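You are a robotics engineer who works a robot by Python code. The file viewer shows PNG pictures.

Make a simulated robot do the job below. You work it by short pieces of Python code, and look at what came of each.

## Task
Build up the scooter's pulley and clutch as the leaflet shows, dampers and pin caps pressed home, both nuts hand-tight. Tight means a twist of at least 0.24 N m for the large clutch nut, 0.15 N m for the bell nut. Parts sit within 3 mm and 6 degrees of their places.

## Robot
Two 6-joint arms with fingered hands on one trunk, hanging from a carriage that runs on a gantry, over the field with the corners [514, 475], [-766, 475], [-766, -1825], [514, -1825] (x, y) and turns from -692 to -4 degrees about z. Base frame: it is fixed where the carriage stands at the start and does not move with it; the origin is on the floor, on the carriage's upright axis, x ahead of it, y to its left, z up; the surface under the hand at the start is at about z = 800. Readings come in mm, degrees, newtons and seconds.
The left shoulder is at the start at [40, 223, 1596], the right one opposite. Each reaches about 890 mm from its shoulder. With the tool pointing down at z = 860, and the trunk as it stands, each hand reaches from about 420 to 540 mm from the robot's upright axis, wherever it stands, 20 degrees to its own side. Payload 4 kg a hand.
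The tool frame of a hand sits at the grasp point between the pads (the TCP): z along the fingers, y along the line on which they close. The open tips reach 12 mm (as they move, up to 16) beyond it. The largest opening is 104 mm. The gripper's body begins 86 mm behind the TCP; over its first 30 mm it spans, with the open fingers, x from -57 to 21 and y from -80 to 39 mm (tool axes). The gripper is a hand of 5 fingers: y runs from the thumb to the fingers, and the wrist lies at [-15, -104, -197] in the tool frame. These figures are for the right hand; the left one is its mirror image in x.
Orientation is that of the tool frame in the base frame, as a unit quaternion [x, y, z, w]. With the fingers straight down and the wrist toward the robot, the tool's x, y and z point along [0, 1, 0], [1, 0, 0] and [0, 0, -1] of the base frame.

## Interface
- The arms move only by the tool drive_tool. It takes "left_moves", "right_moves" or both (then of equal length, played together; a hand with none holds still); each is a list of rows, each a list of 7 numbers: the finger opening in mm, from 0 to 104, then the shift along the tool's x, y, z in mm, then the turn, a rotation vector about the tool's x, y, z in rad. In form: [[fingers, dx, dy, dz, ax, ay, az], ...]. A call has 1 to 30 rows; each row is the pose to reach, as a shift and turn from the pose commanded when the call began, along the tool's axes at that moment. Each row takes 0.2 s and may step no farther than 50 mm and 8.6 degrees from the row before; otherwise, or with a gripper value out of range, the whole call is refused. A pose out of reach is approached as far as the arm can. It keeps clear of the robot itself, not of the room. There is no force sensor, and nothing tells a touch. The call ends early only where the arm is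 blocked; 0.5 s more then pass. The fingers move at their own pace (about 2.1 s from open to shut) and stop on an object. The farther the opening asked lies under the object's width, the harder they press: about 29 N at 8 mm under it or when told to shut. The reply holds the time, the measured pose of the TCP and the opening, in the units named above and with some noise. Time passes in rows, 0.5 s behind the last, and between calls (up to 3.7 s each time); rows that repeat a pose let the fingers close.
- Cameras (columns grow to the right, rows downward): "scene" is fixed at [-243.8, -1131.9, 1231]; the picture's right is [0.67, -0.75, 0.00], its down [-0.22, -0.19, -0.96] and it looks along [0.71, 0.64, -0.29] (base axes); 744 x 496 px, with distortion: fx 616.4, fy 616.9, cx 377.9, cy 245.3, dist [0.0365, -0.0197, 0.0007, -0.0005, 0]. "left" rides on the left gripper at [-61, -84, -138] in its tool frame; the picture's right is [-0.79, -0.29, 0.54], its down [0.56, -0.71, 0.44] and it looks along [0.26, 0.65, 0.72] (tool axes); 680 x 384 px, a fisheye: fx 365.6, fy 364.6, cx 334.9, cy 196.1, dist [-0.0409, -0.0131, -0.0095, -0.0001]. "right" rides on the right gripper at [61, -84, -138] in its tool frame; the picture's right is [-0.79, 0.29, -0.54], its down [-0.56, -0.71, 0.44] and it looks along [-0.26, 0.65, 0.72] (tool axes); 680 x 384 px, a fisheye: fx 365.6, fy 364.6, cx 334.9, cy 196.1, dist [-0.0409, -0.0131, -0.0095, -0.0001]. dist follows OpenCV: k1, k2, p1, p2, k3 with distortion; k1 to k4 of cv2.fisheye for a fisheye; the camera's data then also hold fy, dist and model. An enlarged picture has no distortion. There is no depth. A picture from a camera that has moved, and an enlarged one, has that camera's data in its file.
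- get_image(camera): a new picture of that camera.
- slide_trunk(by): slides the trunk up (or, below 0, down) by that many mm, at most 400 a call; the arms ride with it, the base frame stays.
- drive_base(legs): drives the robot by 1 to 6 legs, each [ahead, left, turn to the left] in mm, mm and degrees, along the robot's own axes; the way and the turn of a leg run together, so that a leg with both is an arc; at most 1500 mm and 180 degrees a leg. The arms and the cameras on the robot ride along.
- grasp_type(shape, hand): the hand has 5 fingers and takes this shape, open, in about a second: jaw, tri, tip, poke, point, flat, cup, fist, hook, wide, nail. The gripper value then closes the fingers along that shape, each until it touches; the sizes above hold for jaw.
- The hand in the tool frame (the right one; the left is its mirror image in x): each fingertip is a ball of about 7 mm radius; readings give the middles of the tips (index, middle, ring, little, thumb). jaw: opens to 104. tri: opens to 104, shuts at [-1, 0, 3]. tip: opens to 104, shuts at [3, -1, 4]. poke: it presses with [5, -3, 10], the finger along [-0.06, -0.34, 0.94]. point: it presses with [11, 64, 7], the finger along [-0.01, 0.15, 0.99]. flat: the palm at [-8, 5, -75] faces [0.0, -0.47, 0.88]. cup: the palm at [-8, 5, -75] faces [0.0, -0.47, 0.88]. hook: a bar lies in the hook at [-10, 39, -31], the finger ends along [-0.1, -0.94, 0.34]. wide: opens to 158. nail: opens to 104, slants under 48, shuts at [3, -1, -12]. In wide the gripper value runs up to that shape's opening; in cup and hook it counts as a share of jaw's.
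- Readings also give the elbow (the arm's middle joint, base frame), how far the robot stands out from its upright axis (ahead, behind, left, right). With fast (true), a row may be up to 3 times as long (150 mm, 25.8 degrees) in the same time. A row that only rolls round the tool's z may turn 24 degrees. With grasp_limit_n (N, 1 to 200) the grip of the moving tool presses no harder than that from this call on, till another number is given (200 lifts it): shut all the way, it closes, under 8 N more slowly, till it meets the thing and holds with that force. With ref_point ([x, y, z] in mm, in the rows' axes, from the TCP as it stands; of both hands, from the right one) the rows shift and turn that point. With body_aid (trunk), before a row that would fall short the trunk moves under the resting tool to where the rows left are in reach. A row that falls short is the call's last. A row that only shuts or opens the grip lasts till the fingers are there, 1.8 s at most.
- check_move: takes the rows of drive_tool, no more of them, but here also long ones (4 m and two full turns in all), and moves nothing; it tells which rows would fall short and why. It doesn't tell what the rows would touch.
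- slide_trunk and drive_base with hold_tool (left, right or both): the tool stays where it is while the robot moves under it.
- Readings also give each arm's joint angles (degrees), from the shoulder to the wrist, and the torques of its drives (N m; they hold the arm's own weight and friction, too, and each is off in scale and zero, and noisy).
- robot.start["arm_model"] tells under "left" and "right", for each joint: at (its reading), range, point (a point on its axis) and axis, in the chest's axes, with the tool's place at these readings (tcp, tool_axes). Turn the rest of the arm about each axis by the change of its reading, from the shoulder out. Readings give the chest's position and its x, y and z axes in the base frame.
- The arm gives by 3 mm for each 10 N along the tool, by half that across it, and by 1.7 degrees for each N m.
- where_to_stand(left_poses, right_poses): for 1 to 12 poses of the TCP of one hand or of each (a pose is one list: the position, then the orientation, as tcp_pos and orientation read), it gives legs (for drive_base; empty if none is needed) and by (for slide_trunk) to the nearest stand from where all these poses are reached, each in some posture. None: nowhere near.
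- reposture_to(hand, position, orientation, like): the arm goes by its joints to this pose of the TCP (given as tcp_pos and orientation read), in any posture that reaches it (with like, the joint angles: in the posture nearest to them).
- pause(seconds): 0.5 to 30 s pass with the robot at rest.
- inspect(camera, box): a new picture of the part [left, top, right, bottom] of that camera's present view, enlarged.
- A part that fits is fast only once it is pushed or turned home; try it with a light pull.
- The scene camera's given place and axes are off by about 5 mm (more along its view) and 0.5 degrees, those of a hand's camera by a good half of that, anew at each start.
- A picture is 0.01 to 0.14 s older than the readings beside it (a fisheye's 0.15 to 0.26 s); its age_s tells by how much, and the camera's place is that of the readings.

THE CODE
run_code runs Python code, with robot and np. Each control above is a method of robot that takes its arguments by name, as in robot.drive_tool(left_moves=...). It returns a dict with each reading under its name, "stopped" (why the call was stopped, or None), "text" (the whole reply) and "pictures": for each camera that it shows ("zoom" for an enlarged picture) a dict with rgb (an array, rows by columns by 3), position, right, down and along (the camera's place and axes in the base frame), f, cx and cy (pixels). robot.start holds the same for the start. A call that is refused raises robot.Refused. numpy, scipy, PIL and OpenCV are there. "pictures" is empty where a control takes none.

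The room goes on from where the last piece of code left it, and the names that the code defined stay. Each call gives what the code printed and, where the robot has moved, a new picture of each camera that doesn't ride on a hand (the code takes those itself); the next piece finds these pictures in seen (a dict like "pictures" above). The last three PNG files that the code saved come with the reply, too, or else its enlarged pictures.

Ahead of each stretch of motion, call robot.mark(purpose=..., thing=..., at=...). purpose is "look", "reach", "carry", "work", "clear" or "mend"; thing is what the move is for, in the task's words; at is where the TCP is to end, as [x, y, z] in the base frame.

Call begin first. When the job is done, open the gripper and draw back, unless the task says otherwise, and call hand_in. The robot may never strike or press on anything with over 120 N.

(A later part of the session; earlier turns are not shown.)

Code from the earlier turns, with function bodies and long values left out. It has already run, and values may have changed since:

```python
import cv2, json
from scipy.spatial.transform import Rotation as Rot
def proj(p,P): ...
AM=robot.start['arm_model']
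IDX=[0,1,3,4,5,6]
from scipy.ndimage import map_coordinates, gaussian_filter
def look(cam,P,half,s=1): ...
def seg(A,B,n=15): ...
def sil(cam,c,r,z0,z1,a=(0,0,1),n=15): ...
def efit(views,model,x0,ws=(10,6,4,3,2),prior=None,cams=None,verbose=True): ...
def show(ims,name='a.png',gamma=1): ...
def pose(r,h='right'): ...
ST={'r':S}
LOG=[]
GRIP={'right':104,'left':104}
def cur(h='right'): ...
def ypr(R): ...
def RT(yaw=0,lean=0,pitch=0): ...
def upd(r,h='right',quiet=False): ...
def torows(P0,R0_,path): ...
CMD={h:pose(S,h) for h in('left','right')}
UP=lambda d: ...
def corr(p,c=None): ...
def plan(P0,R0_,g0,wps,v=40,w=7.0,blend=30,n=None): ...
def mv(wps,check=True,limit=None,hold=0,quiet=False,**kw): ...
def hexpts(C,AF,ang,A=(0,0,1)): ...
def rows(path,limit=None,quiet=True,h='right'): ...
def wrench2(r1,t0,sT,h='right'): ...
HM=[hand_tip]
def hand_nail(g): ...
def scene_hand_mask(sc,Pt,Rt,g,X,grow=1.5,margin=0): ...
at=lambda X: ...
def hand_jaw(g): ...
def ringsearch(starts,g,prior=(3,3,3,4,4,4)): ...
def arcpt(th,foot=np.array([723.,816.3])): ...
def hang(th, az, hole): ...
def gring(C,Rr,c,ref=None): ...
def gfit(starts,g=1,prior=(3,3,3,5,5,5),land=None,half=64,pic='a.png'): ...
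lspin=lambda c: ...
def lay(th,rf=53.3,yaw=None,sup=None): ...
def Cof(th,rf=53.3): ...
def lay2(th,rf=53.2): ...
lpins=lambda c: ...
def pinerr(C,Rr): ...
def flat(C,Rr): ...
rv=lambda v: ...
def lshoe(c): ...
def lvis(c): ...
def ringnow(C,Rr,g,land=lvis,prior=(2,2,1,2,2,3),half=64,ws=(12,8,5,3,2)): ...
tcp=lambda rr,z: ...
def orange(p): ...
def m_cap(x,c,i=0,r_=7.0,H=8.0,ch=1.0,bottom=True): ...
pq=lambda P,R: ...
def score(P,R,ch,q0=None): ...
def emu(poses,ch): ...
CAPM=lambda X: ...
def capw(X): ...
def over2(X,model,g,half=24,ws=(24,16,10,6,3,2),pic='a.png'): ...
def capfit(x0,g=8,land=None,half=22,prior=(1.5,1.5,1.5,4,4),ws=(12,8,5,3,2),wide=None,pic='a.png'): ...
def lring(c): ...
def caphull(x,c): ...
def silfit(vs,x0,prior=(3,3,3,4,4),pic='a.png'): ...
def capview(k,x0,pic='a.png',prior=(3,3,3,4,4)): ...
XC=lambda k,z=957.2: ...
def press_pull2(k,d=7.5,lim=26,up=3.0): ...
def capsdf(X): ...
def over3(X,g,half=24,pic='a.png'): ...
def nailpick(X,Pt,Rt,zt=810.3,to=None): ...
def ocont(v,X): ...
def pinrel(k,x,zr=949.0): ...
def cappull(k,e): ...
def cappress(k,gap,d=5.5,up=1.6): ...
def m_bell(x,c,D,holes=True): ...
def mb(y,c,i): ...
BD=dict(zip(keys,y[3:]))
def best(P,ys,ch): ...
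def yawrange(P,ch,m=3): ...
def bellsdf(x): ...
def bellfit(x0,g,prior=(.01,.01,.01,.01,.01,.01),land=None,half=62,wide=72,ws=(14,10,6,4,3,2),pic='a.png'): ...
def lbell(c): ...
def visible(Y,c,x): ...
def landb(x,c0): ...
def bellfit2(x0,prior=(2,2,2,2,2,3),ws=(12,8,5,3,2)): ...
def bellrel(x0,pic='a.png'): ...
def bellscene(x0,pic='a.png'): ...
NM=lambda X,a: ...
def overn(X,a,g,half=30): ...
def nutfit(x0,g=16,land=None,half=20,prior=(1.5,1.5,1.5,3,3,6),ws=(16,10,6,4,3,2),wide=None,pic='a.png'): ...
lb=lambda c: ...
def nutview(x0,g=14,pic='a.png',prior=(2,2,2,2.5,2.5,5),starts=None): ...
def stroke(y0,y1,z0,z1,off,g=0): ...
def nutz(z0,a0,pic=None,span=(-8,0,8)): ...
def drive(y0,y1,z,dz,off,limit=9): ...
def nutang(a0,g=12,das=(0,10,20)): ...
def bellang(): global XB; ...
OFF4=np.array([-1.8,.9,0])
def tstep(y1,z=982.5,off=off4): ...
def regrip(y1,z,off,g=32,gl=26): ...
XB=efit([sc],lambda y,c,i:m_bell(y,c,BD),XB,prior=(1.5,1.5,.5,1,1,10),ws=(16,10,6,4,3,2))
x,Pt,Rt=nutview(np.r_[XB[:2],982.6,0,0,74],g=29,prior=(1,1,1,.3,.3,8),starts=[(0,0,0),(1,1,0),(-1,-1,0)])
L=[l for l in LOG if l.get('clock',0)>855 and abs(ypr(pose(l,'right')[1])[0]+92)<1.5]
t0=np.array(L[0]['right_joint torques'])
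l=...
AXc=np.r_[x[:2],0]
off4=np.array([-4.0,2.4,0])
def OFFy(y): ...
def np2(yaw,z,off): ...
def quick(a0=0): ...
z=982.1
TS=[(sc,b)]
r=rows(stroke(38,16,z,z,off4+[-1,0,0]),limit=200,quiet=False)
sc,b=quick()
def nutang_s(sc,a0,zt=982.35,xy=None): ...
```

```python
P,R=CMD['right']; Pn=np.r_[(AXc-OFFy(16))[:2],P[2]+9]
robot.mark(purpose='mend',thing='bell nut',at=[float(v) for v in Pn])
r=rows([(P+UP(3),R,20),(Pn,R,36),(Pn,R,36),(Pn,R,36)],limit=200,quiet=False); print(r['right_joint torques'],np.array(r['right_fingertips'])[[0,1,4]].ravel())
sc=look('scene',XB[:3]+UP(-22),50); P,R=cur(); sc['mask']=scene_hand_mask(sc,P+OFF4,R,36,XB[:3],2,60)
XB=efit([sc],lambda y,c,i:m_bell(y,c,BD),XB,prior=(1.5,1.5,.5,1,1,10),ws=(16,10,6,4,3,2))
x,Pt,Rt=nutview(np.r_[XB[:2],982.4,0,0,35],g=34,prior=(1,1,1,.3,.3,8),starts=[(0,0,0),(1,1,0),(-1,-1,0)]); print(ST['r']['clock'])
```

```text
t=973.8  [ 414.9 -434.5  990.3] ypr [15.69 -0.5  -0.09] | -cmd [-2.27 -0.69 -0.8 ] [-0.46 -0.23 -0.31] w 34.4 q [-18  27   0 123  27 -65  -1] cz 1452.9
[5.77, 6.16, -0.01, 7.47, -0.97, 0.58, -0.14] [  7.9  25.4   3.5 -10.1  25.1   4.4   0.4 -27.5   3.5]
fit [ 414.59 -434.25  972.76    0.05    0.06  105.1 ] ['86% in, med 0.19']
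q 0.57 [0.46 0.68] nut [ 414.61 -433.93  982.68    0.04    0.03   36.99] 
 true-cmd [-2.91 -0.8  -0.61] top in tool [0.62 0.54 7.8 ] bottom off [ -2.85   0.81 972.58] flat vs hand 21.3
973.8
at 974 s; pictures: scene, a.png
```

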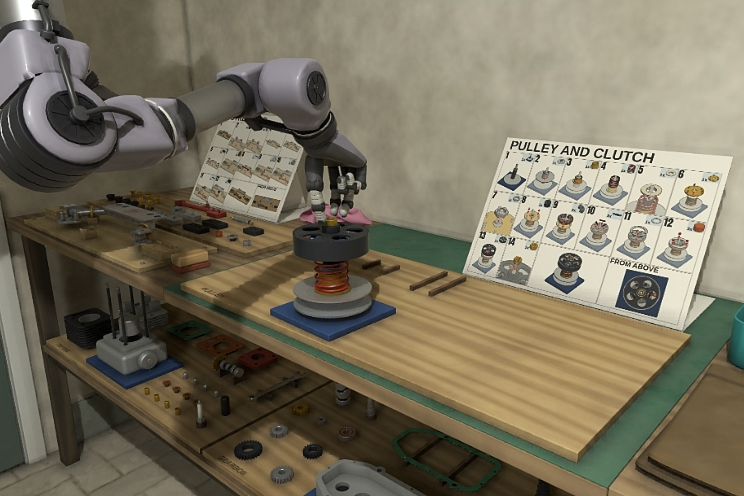

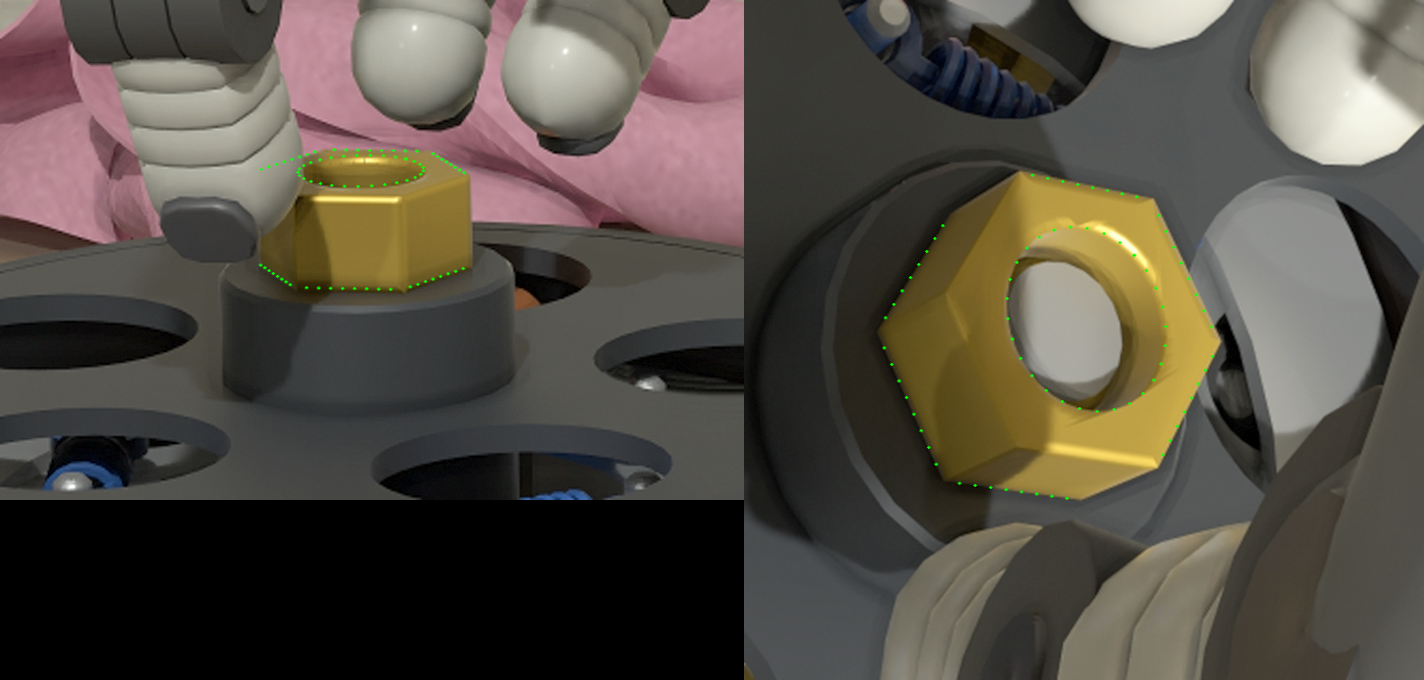

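```python
def regr(q):
    "gravity regressors for the six drives: link masses and first moments of the last links"
    m=AM['right']; Rm=np.eye(3); t=np.zeros(3); pts=[];axs=[];Rs=[];ts=[]
    for i in IDX:
        p=np.array(m['point'][i],float); a=np.array(m['axis'][i],float); a/=np.linalg.norm(a); pts.append(Rm@p+t); axs.append(Rm@a)
        Ri=Rot.from_rotvec(a*np.radians(q[i]-m['at'][i])).as_matrix(); t=Rm@(p-Ri@p)+t; Rm=Rm@Ri; Rs.append(Rm)
    g=np.array([0,0,1.]); return [np.r_[1,np.concatenate([[axs[j]@np.cross(Rs[k][:,e],g) for e in range(3)] for k in range(j,6)])] for j in range(6)]
LL=[l for l in LOG if 'right_joint torques' in l]; Qs=np.array([l['right_joint angles'] for l in LL]); Ts=np.array([l['right_joint torques'] for l in LL])[:,IDX]; RG=[regr(q) for q in Qs]; W=[];SG=[]
for j in range(6):
    A_=np.array([r_[j] for r_ in RG]); w=np.ones(len(A_))
    for it in range(30):
        co=np.linalg.lstsq(np.vstack([A_*w[:,None],1e-3*np.eye(A_.shape[1])]),np.r_[Ts[:,j]*w,np.zeros(A_.shape[1])],rcond=None)[0]; e=Ts[:,j]-A_@co; s=1.48*np.median(abs(e)); w=1/np.sqrt(1+(e/s)**2)
    W.append(co); SG.append(s)
print(np.round(SG,3))
def ext(l):
    t0=np.zeros(7); t0[IDX]=[r_@c_ for r_,c_ in zip(regr(l['right_joint angles']),W)]; return wrench2(l,t0,SG)
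for l in LL:
    if l['clock']>856 or 360<l['clock']<386: w_,s_=ext(l); print(l['clock'],ypr(pose(l,'right')[1]).round(1),l['right_grip_width'],w_.round(2),'+-%.2f'%s_[5])
```

```text
[0.65 0.51 0.39 0.1  0.11 0.05]
360.3 [-53.7   0.2  -0.4] 27.3 [ 2.11 -1.51  7.07 -0.   -0.03  0.22] +-0.09
363.0 [ 9.1  0.1 -0.2] 40.6 [-0.33 -2.13  4.    0.04 -0.   -0.  ] +-0.09
364.1 [9.4 0.2 0.3] 31.7 [-0.95 -0.56  3.65 -0.01  0.05 -0.01] +-0.09
365.4 [-6.   0.5  0. ] 23.8 [-0.9   2.2   2.84  0.04 -0.02  0.41] +-0.09
366.5 [-14.    0.2   0.3] 23.2 [-0.96 -3.07  1.9   0.01  0.02  0.38] +-0.09
367.0 [-14.    0.1   0.2] 23.2 [-1.57 -3.43  2.31 -0.03 -0.01  0.35] +-0.09
369.7 [-14.8   0.2   0.3] 47.0 [-0.6   0.26  0.45  0.03  0.    0.06] +-0.09
371.0 [ 3.1 -0.  -0.2] 40.5 [ 1.01  0.    1.44 -0.04 -0.02  0.03] +-0.09
372.6 [ 3.2  0.3 -0. ] 23.4 [-3.25  2.27  4.36 -0.   -0.02 -0.01] +-0.09
374.0 [-12.5   0.3   0. ] 23.0 [-1.29  2.92  3.8   0.03 -0.03  0.32] +-0.09
375.1 [-22.2   0.2   0. ] 23.3 [ 0.76  3.26  4.    0.   -0.03  0.36] +-0.09
375.9 [-31.6   0.6   0.1] 22.8 [ 3.87  3.49  0.71  0.02 -0.05  0.5 ] +-0.09
376.9 [-41.7   0.1  -0.2] 22.8 [ 4.35  2.95  2.96  0.06 -0.03  0.67] +-0.09
378.0 [-54.4  -0.4  -0.1] 22.7 [-5.55 -2.25  6.33  0.01 -0.02  0.49] +-0.09
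380.7 [-30.8  -0.1   0.1] 41.4 [ 0.11 -0.16  1.58  0.01  0.02  0.06] +-0.09
381.8 [-30.8  -0.1   0.1] 30.0 [-0.22  0.71  2.93  0.02  0.    0.03] +-0.09
383.0 [-40.   -0.1   0.3] 24.0 [ 3.71  2.8   2.77 -0.04  0.01  0.27] +-0.09
384.3 [-50.2   0.2  -0.3] 18.9 [ 3.46 -0.5   9.64 -0.03 -0.02  0.35] +-0.09
385.8 [-50.8   0.1   0.2] 37.3 [-0.87  0.89  1.38 -0.04 -0.04  0.02] +-0.09
857.2 [-92.2   0.2  -0.5] 16.3 [ 0.6  -4.21 -0.4  -0.01  0.01  0.07] +-0.09
861.5 [87.9  0.  -0.1] 27.5 [-0.06 -0.23  0.43 -0.04  0.01 -0.03] +-0.09
867.3 [-92.3   0.6  -0.3] 13.6 [ 4.19 -4.4  -1.16  0.01 -0.02  0.07] +-0.09
871.0 [88.1 -0.3 -0.2] 28.9 [ 0.03 -0.24  1.19  0.03 -0.03  0.02] +-0.09
876.6 [-92.    0.7  -0.4] 10.1 [ 5.33 -3.94 -1.57 -0.05 -0.03  0.11] +-0.09
880.3 [88.1 -0.5 -0. ] 30.2 [ 0.28 -0.25  1.23  0.02 -0.03  0.  ] +-0.09
886.1 [-92.2   0.2  -0.2] 14.1 [ 2.62 -2.75 -1.33 -0.03 -0.03  0.12] +-0.09
889.8 [88.3 -0.   0.2] 27.4 [ 0.17 -0.06  1.35  0.02 -0.03 -0.  ] +-0.08
895.4 [-92.2   0.3  -0.2] 10.4 [ 2.39 -3.22 -1.86 -0.04 -0.04  0.13] +-0.09
899.1 [88.1 -0.5  0.1] 29.9 [ 0.15 -0.4   0.33  0.03 -0.03  0.03] +-0.08
904.9 [-92.4   0.2  -0.2] 12.6 [ 3.96 -1.9  -1.32 -0.04 -0.04  0.07] +-0.09
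908.7 [87.7 -0.1  0.2] 29.0 [-0.45 -0.16  0.82 -0.01 -0.01 -0.05] +-0.08
914.9 [-92.2   0.2  -0.2] 14.9 [ 1.04 -3.07 -1.85 -0.01 -0.03  0.05] +-0.09
918.7 [87.9 -0.1  0.1] 25.2 [ 0.25 -0.17 -0.19 -0.02 -0.    0.03] +-0.09
921.3 [49.9 -0.2 -0.1] 9.7 [-1.8  -0.15 -1.94  0.05  0.03  0.04] +-0.09
922.8 [15.1  0.1 -0.3] 9.8 [ 1.95 -0.82 -0.01 -0.03 -0.02 -0.04] +-0.09
927.2 [-20.    0.1  -0.3] 9.6 [ 1.77 -1.5  -0.39 -0.01 -0.03  0.1 ] +-0.09
954.3 [-55.4  -0.   -0.1] 9.8 [ 2.38 -1.24 -3.91  0.01 -0.02  0.01] +-0.09
960.1 [-92.2   0.2  -0.3] 9.8 [-1.13 -0.98 -1.99 -0.05 -0.04  0.09] +-0.09
968.2 [87.8 -0.2 -0. ] 29.1 [ 0.07 -0.06  0.59 -0.04  0.03 -0.03] +-0.09
971.1 [38.2  0.1  0.1] 9.5 [-3.48  3.89 -0.22  0.02 -0.    0.25] +-0.09
972.5 [15.8  0.1 -0.8] 5.4 [ 9.45 12.34 -2.6   0.07  0.    0.12] +-0.09
973.8 [15.7 -0.5 -0.1] 34.4 [ 0.58 -0.1  -0.2   0.03 -0.   -0.02] +-0.09
at 974 s; pictures: none, as the robot has not moved
```

```python
AXc=np.r_[x[:2],0]; OFFn=Pt-CMD['right'][0]; offn=np.array([3.7,-1.6,0])
def np3(yaw,z,off=offn): R=RT(yaw); return np.r_[(AXc-OFFn-OFFy(yaw)+OFFy(16)-R@off)[:2],z],R
robot.mark(purpose='reach',thing='bell nut',at=[float(v) for v in np3(17,968.2)[0]])
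r=robot.grasp_type(shape='nail',hand='right'); upd(r); GRIP['right']=104; HM[0]=hand_nail
P,R=CMD['right']; Pg,Rg=np3(17,968.4)
r=rows([(np.r_[Pg[:2],P[2]],Rg,32)]*2+[(np.r_[Pg[:2],P[2]+(Pg[2]-P[2])*s],Rg,32) for s in(.1,.4,.75,.96,1)],limit=200,quiet=False); print(np.array(r['right_fingertips'])[[0,4]].ravel(),ext(r)[0].round(2))
x,Pt,Rt=nutview(np.r_[AXc[:2],982.5,0,0,37],g=32,prior=(1,1,1,.3,.3,8),starts=[(0,0,0),(1,1,0),(-1,-1,0)]); print(Pt,ST['r']['clock'])
```

```text
t=974.6  [ 414.9 -434.4  990.3] ypr [15.69 -0.5  -0.09] | -cmd [-2.27 -0.59 -0.8 ] [-0.46 -0.23 -0.31] w 95.7 q [-18  27   0 123  27 -65  -1] cz 1452.9
t=976.6  [ 419.  -436.1  966.2] ypr [16.83 -0.34 -0.11] | -cmd [-1.13  0.06 -2.2 ] [-0.3  -0.21 -0.17] w 32.9 q [-17  26   0 119  28 -62  -5] cz 1452.9
[  7.8  20.1 -12.2   0.3 -24.4 -12.5] [ 0.51 -0.06 -0.08  0.03  0.02 -0.01]
q 0.53 [0.36 0.56] nut [ 414.6  -433.96  982.75   -0.07    0.04   37.63] 
 true-cmd [-2.22 -0.42 -0.58] top in tool [  3.35  -2.45 -14.95] bottom off [ -2.83   0.78 972.65] flat vs hand 20.9
[ 417.91 -436.58  967.82] 976.6
at 977 s; pictures: scene, a.png
```

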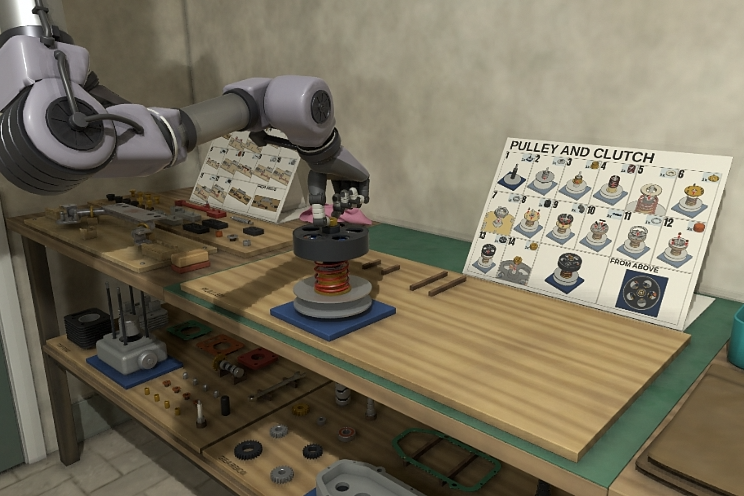

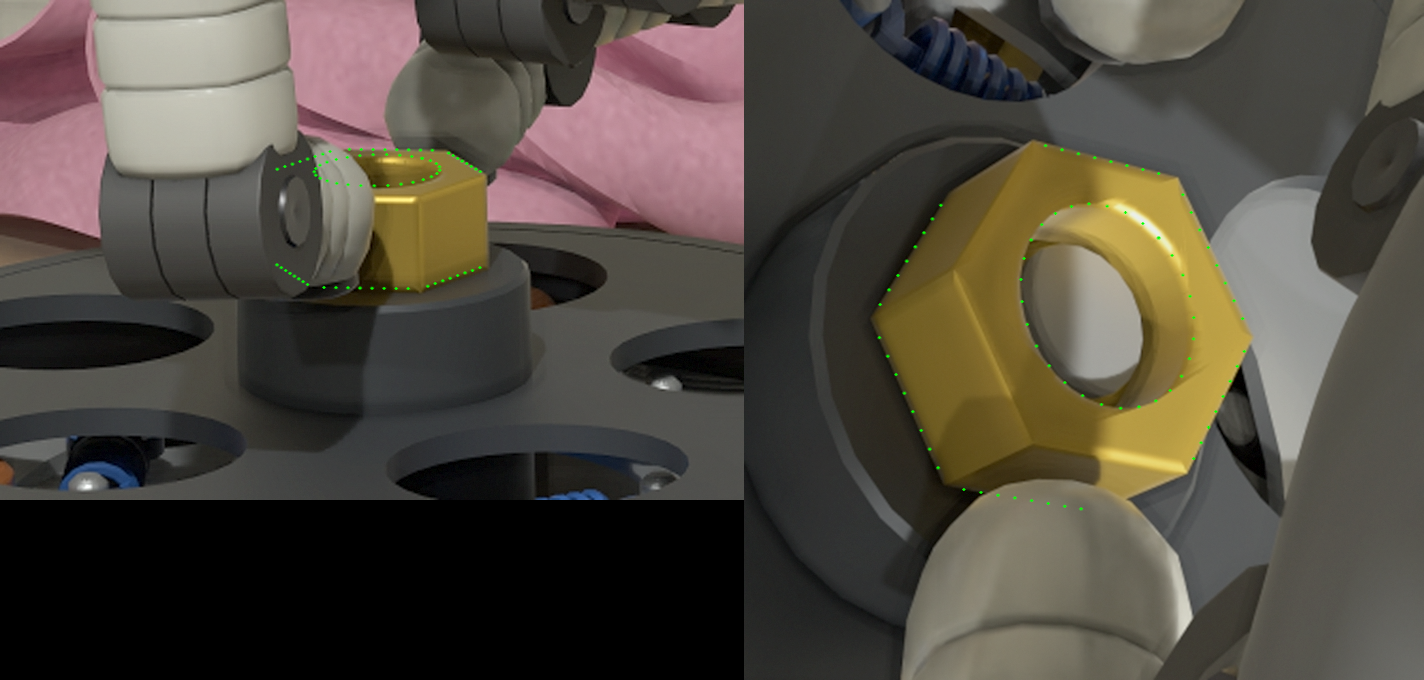

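```python
z=967.8; robot.mark(purpose='work',thing='bell nut',at=[float(v) for v in np3(-5,z)[0]]); TS=[]
def mz(r):
    w_=ext(r)[0]; P_,R_=pose(r,'right'); d=R_@offn/1000; return w_[5]-(d[0]*w_[1]-d[1]*w_[0]),w_
r=rows([(*np3(17,z),25),(*np3(17,z),0),(*np3(13,z),0),(*np3(7,z,offn+[-.3,0,0]),0),(*np3(2,z,offn+[-.6,0,0]),0)],limit=200,quiet=False)
for y in(-5,-12,None):
    m_,w_=mz(r); T=np.array(r['right_fingertips'])[[0,4]]; print('  Mz %.2f'%m_,w_.round(2),T.ravel()); TS.append(look('right',np.r_[AXc[:2],979],20))
    if y is None or m_>=.34 or r['right_grip_width']<6: break
    r=rows([(*np3(y+2,z,offn+[-.9,0,0]),0),(*np3(y,z,offn+[-1,0,0]),0)],limit=200,quiet=False)
s0=look('scene',np.r_[AXc[:2],977],14)
P,R=CMD['right']; robot.mark(purpose='clear',thing='bell nut',at=[float(v) for v in P+UP(40)])
r=rows([(P,R,34)],limit=200,quiet=False); print('  open',mz(r))
show([t['rgb'][60:620,60:620] for t in TS],'b.png',.75)
x,Pt,Rt=nutview(np.r_[AXc[:2],982.5,0,0,31],g=32,prior=(1,1,1,.3,.3,8),starts=[(0,0,0),(1,1,0),(-1,-1,0)]); bellang(); print(ST['r']['clock'])
```

```text
t=978.9  [ 416.5 -435.2  967.1] ypr [ 2.11  0.08 -0.24] | -cmd [-2.51  1.22 -0.7 ] [ 0.09 -0.24  0.11] w 14.6 q [-18  19   0 119  14 -63   8] cz 1452.9
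  Mz 0.15 [-0.45  3.38  2.26  0.02 -0.01  0.15] [  7.5  12.6 -12.1  -2.2 -17.  -13.1]
t=979.6  [ 416.3 -435.   967.2] ypr [-4.62  0.01 -0.16] | -cmd [-2.24  1.33 -0.6 ] [-0.01 -0.16  0.38] w 14.4 q [-17  15   0 119   7 -65  13] cz 1452.9
  Mz 0.13 [-0.69  2.14  3.25 -0.02 -0.02  0.13] [  7.5  12.6 -12.1  -2.2 -17.  -13.1]
t=980.2  [ 416.2 -435.1  967.2] ypr [-11.77   0.19  -0.31] | -cmd [-1.87  1.49 -0.6 ] [ 0.13 -0.34  0.23] w 13.8 q [-17  12   0 119   0 -66  19] cz 1452.9
  Mz 0.25 [-1.02  4.    3.23  0.   -0.03  0.25] [  7.5  12.6 -12.1  -3.6 -17.2 -12.7]
t=981.9  [ 417.1 -436.3  966.1] ypr [-11.93  -0.06  -0.25] | -cmd [-0.97  0.29 -1.7 ] [-0.11 -0.23  0.07] w 34.7 q [-17  12   0 118   0 -66  19] cz 1452.9
  open (np.float64(0.04644193728161767), array([ 0.5 ,  0.02, -0.45, -0.01, -0.01,  0.04]))
q 0.52 [0.71 0.47] nut [ 414.89 -434.2   982.58    0.07    0.     20.63] 
 true-cmd [-3.12  0.12 -0.65] top in tool [  2.26  -0.49 -15.42] bottom off [ -2.57   0.55 972.48] flat vs hand -27.7
fit [ 414.64 -434.33  972.79    0.04    0.06  104.82] ['80% in, med 0.20']
981.9
at 982 s; pictures: scene, b.png, a.png
```

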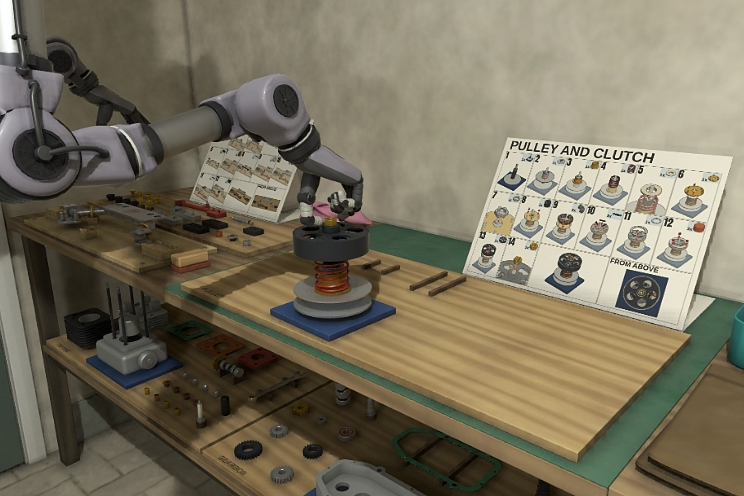

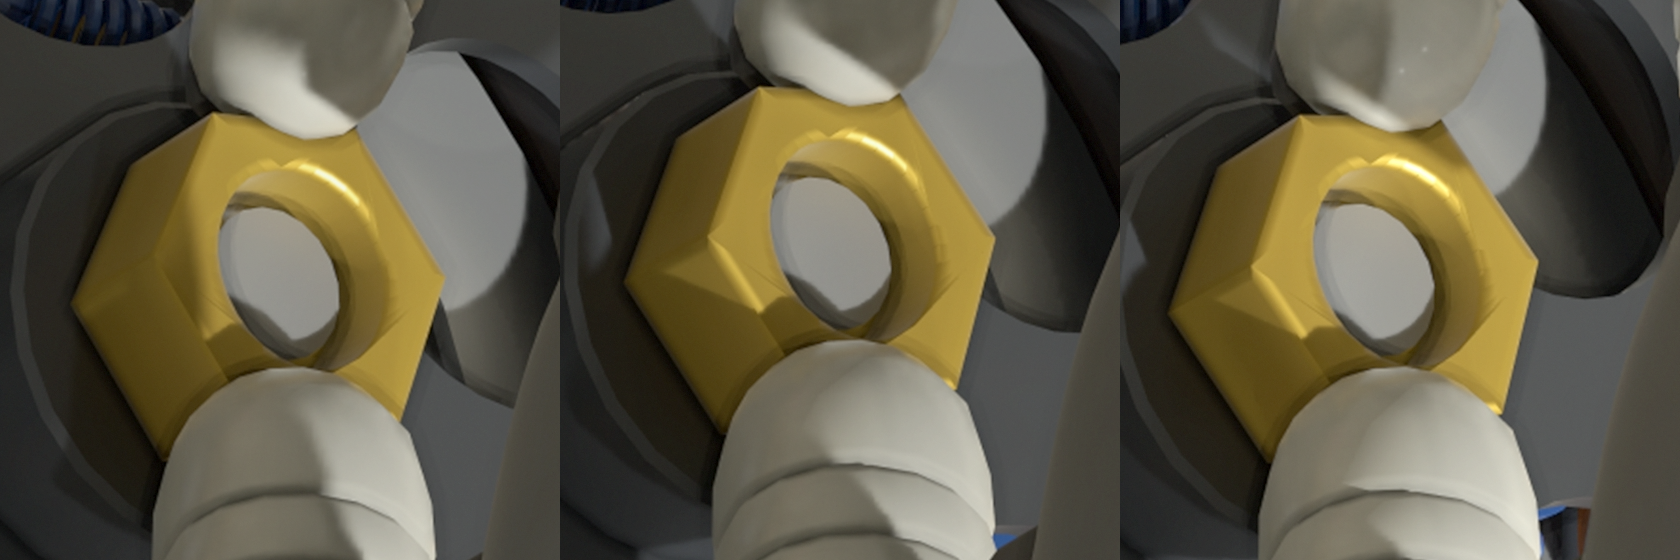

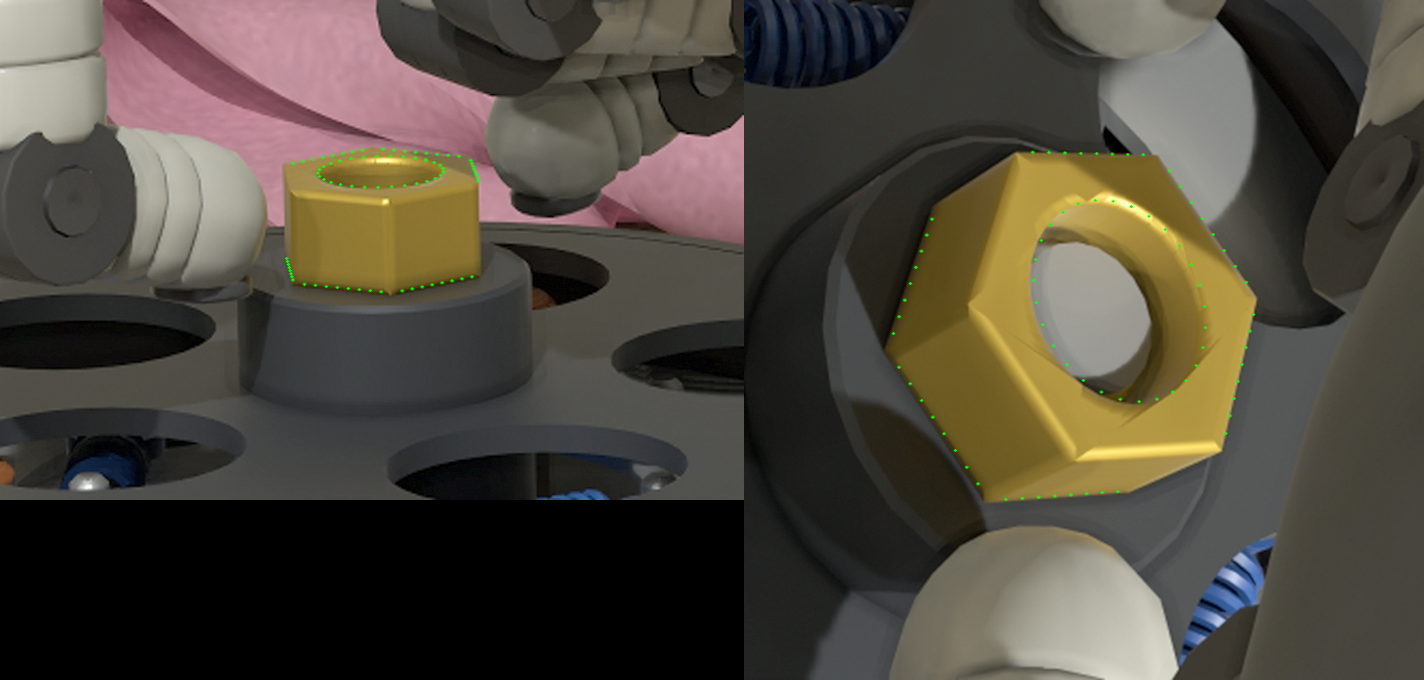

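```python
AXc=np.r_[XB[:2]+[0,.2],0]; OFFn=np.array([-2.9,-.8,0]); offn=np.array([3.2,-1.4,0]); z=967.8
robot.mark(purpose='work',thing='bell nut',at=[float(v) for v in np3(-35,z)[0]]); TS=[]
r=rows([(*np3(-5,z),30),(*np3(-1,z),25),(*np3(-1,z),0),(*np3(-5,z),0),(*np3(-11,z,offn+[-.5,0,0]),0),(*np3(-17,z,offn+[-1,0,0]),0),(*np3(-20,z,offn+[-1.2,0,0]),0)],limit=200,quiet=False); MZ=[]
for y in(-28,-36,-44,None):
    m_,w_=mz(r); MZ.append(m_); T=np.array(r['right_fingertips'])[[0,4]]; print('  Mz %.2f'%m_,w_.round(2),T.ravel()); TS.append(look('right',np.r_[AXc[:2],979],20))
    if y is None or np.mean(MZ[-2:])>=.33 or r['right_grip_width']<8 or T[1,0]<-6.5: break
    r=rows([(*np3(y+2.5,z,offn+[-1.4,0,0]),0),(*np3(y,z,offn+[-1.5,0,0]),0)],limit=200,quiet=False)
P,R=CMD['right']; robot.mark(purpose='clear',thing='bell nut',at=[float(v) for v in P+UP(40)])
r=rows([(P,R,34)],limit=200,quiet=False); print('  open',mz(r))
show([t['rgb'][100:580,120:560] for t in TS],'b.png',.75)
x=nutang(-8,g=32,das=(0,12,24)); bellang(); print(ST['r']['clock'])
```

```text
t=984.7  [ 416.3 -432.9  967.5] ypr [-19.95  -0.04  -0.25] | -cmd [-1.28  3.42 -0.3 ] [-0.12 -0.23  0.05] w 13.8 q [-16   8   0 118  -8 -68  25] cz 1452.9
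  Mz 0.28 [ 1.08  2.13  1.65  0.   -0.04  0.28] [  6.5  13.4 -12.2  -5.6 -16.1 -12.8]
t=985.4  [ 417.5 -433.2  968.8] ypr [-27.74   0.24  -0.28] | -cmd [0.15 2.81 1.  ] [ 0.08 -0.35  0.26] w 13.5 q [-15   4   0 116 -14 -69  31] cz 1452.0
  Mz 0.26 [0.69 5.99 2.83 0.01 0.   0.26] [  6.5  13.4 -12.2  -4.4 -16.1 -14.1]
t=986.3  [ 418.  -432.5  967.6] ypr [-36.    -0.    -0.26] | -cmd [ 0.99  3.44 -0.2 ] [-0.15 -0.21  0.  ] w 13.0 q [-13   1   0 114 -21 -72  38] cz 1452.0
  Mz 0.09 [ 2.68  7.49  1.58 -0.02  0.02  0.09] [  6.8  12.1 -13.    2.8 -15.7 -12.5]
t=987.0  [ 418.5 -430.8  966.7] ypr [-43.74   0.48  -0.33] | -cmd [ 1.83  5.03 -1.1 ] [ 0.12 -0.57  0.26] w 12.0 q [-12  -2   0 113 -27 -73  44] cz 1451.7
  Mz 0.24 [ 5.83  8.86  0.9   0.01 -0.03  0.23] [  7.1  10.9 -13.7   1.9 -15.4 -12.9]
t=988.6  [ 414.5 -436.   966.2] ypr [-44.1    0.02  -0.26] | -cmd [-2.17 -0.17 -1.6 ] [-0.17 -0.19 -0.1 ] w 35.3 q [-12  -1   0 113 -27 -74  45] cz 1451.4
  open (np.float64(-0.04163039737077985), array([ 0.23, -0.33, -0.65, -0.03, -0.02, -0.04]))
q 0.48 [0.36 0.32] nut [ 415.71 -434.56  982.45   -0.01    0.01   15.98] 
 true-cmd [-3.15  1.06 -0.72] top in tool [  1.68   1.44 -15.37] bottom off [ -1.74   0.19 972.35] flat vs hand -0.0

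fit [ 414.69 -434.44  972.73    0.05    0.06  104.73] ['78% in, med 0.19']
988.6
at 989 s; pictures: scene, b.png, a.png
```

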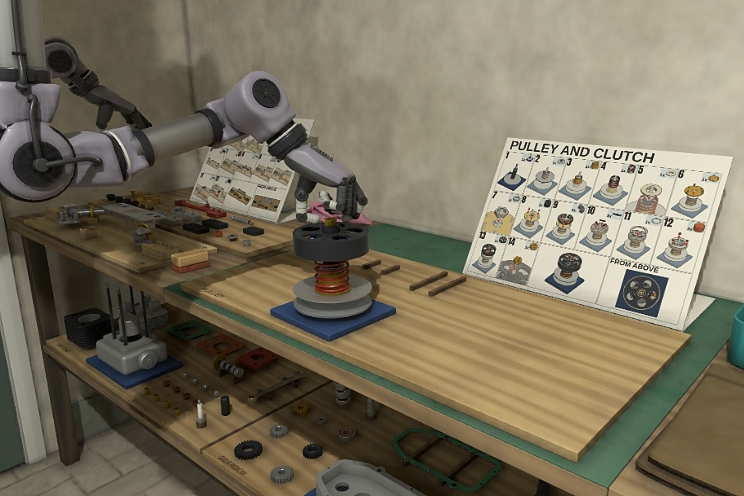

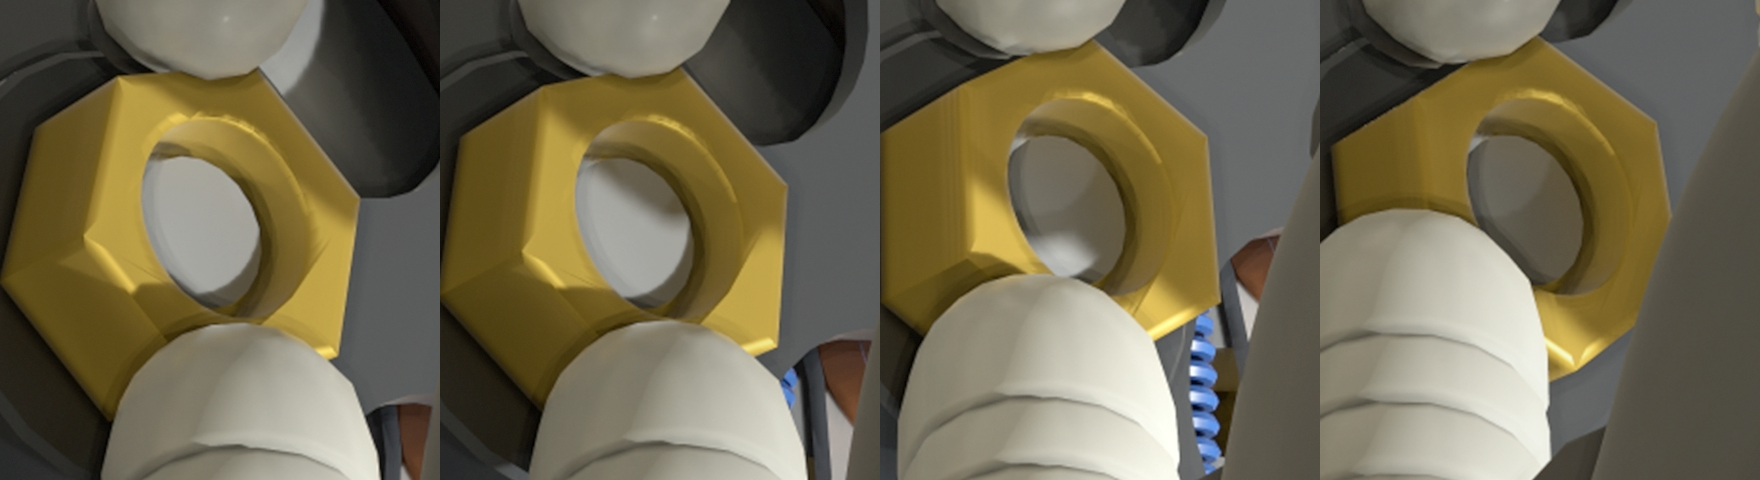

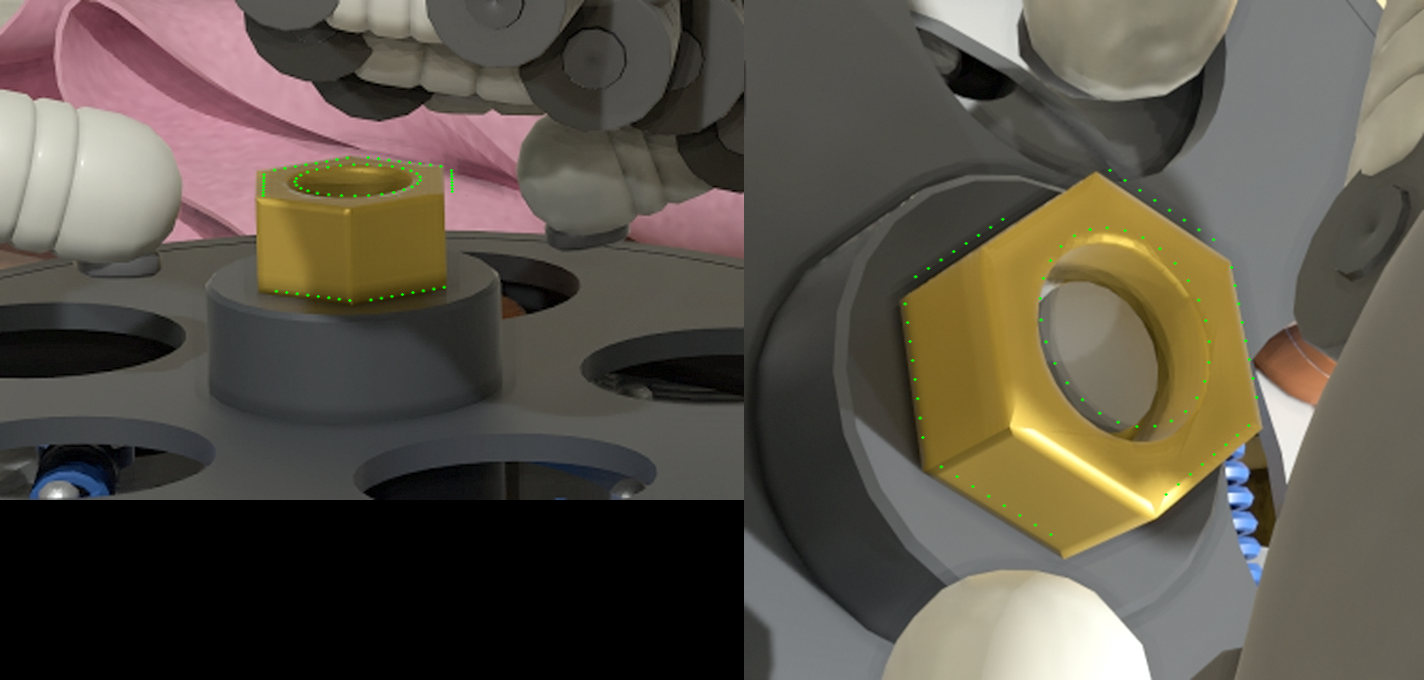

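```python
P,R=CMD['right']
cands=[[(P+UP(36),R,40,25),(P+np.array([50,-120,80.]),RT(-20),40,60)],
       [(P+UP(36),R,40,25),(P+np.array([60,-130,70.]),RT(-20),40,60)],
       [(P+UP(36),R,40,25),(P+np.array([40,-140,70.]),RT(-25),40,60)]]
for w in cands:
    path=plan(*CMD['right'],GRIP['right'],w)
    t=robot.check_move(right_moves=torows(*CMD['right'],path[::int(np.ceil(len(path)/29))]+path[-1:]))['text']
    print(len(path),t[:300])
ims=[robot.get_image(camera='scene')['pictures']['scene']['rgb']]
from PIL import Image
Image.fromarray(ims[0]).save('s.png')
```

```text
7 every row is in reach
right fingertips at the last pose, as now bent (base frame): [[490.0, -556.0, 1059.0], [458.0, -563.0, 1095.0], [450.0, -577.0, 1103.0], [441.0, -591.0, 1109.0], [442.0, -547.0, 1060.0]]
7 every row is in reach
right fingertips at the last pose, as now bent (base frame): [[500.0, -566.0, 1049.0], [468.0, -573.0, 1085.0], [460.0, -587.0, 1093.0], [451.0, -601.0, 1099.0], [452.0, -557.0, 1050.0]]
7 every row is in reach
right fingertips at the last pose, as now bent (base frame): [[479.0, -578.0, 1049.0], [447.0, -583.0, 1085.0], [438.0, -596.0, 1093.0], [428.0, -609.0, 1099.0], [433.0, -565.0, 1050.0]]
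at 989 s; pictures: scene, s.png
```

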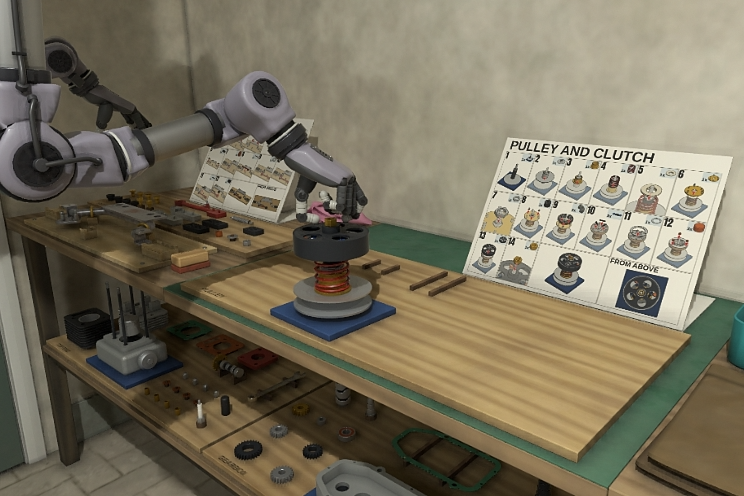

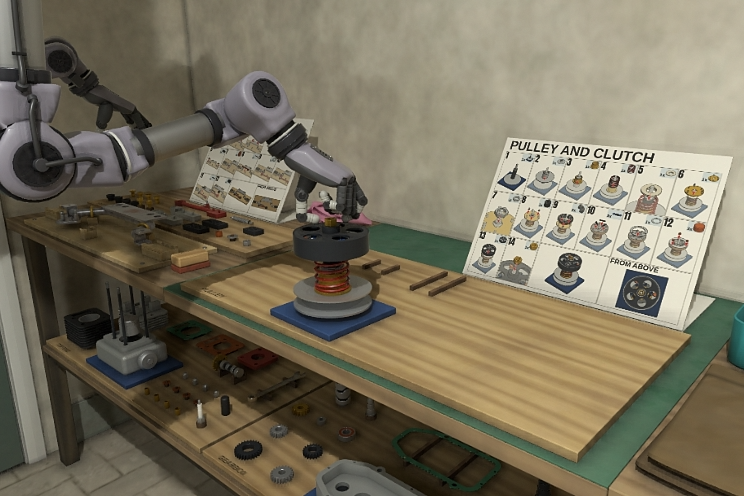

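```python
E=P+np.array([50,-130,80.])
robot.mark(purpose='clear',thing='bell nut',at=[float(x) for x in E])
r=mv([(P+UP(36),R,36,15),(P+np.array([10,-25,58.]),RT(-39),44,35),(E,RT(-20),104,45)],limit=200)
print(r['stopped'],r['right_tcp_pos'],r['right_grip_width'])
```

```text
t=990.9  [ 464.6 -565.8 1046.3] ypr [-20.11  -0.32  -0.06] | -cmd [-2.07  0.03 -1.5 ] [-0.32  0.06 -0.11] w 74.1 q [-12  44   0 116  20 -68  41] cz 1451.4
None [464.6, -565.8, 1046.3] 74.1
at 991 s; pictures: scene
```

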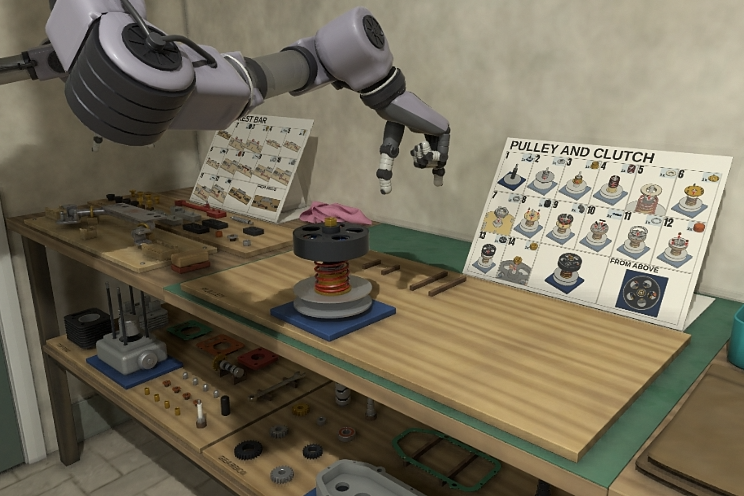

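```python
a=robot.inspect(camera='scene',box=[255,205,411,345])['pictures']['zoom']
b=robot.inspect(camera='scene',box=[470,235,690,325])['pictures']['zoom']
c=robot.get_image(camera='right')['pictures']['right']
show(a,'a.png',0.75); show(b,'b.png'); show(c,'c.png',0.8)
```

```text
at 993 s; pictures: a.png, b.png, c.png
```

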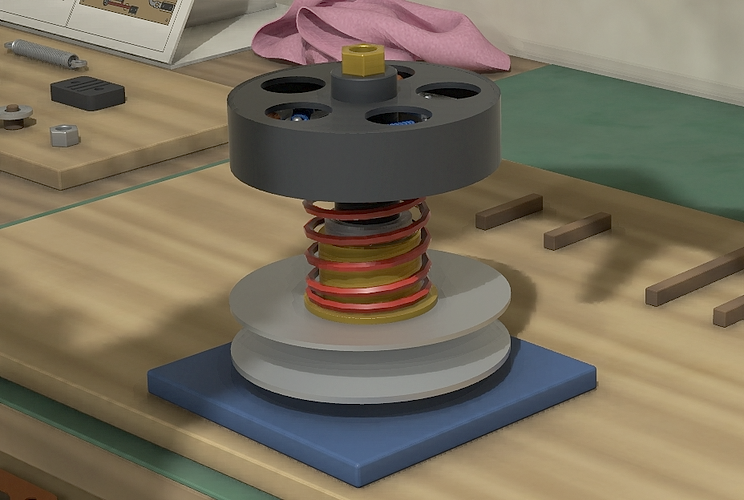

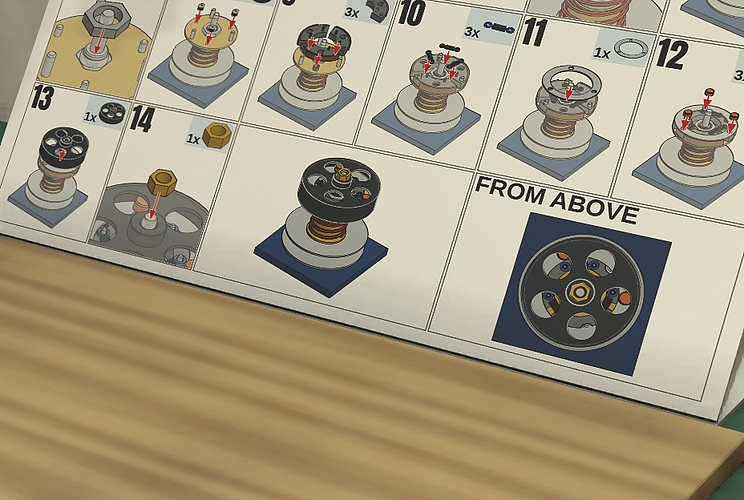

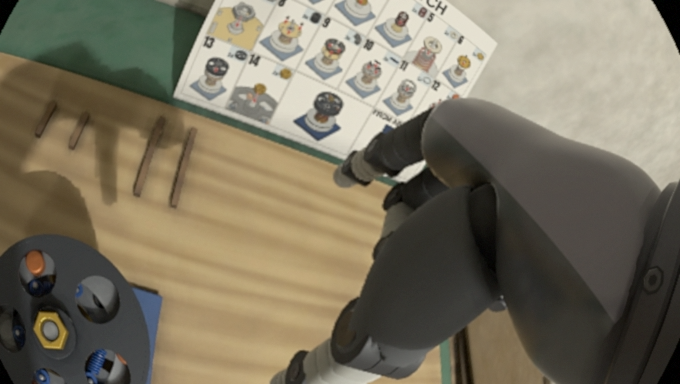

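```python
c=robot.inspect(camera='right',box=[0,225,170,384])['pictures']['zoom']
a=robot.inspect(camera='scene',box=[285,210,380,270])['pictures']['zoom']
show(c,'c.png',0.7); show(a,'a.png',0.7)
```

```text
at 995 s; pictures: c.png, a.png
```

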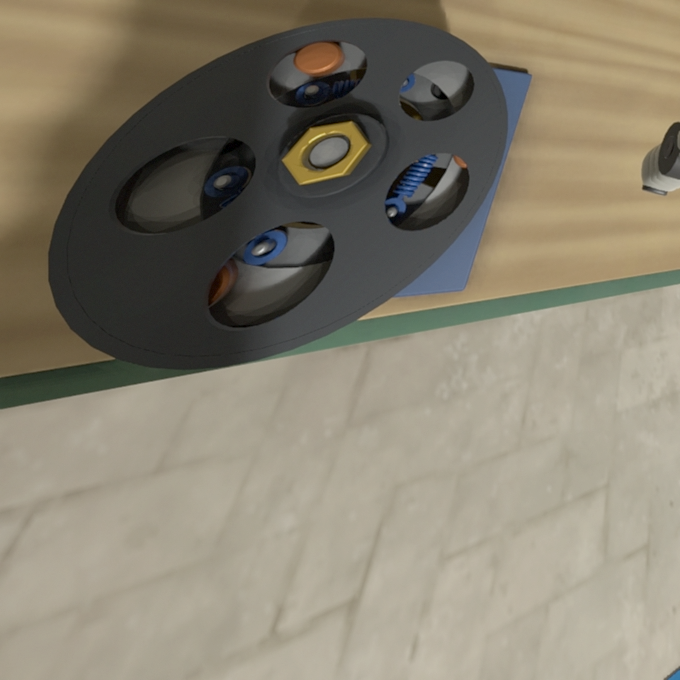

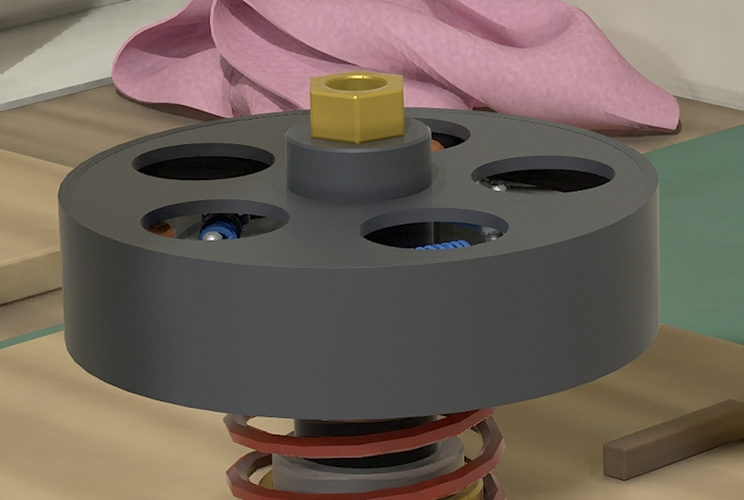

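Request:
hand_in()

```text
Handed in.
```

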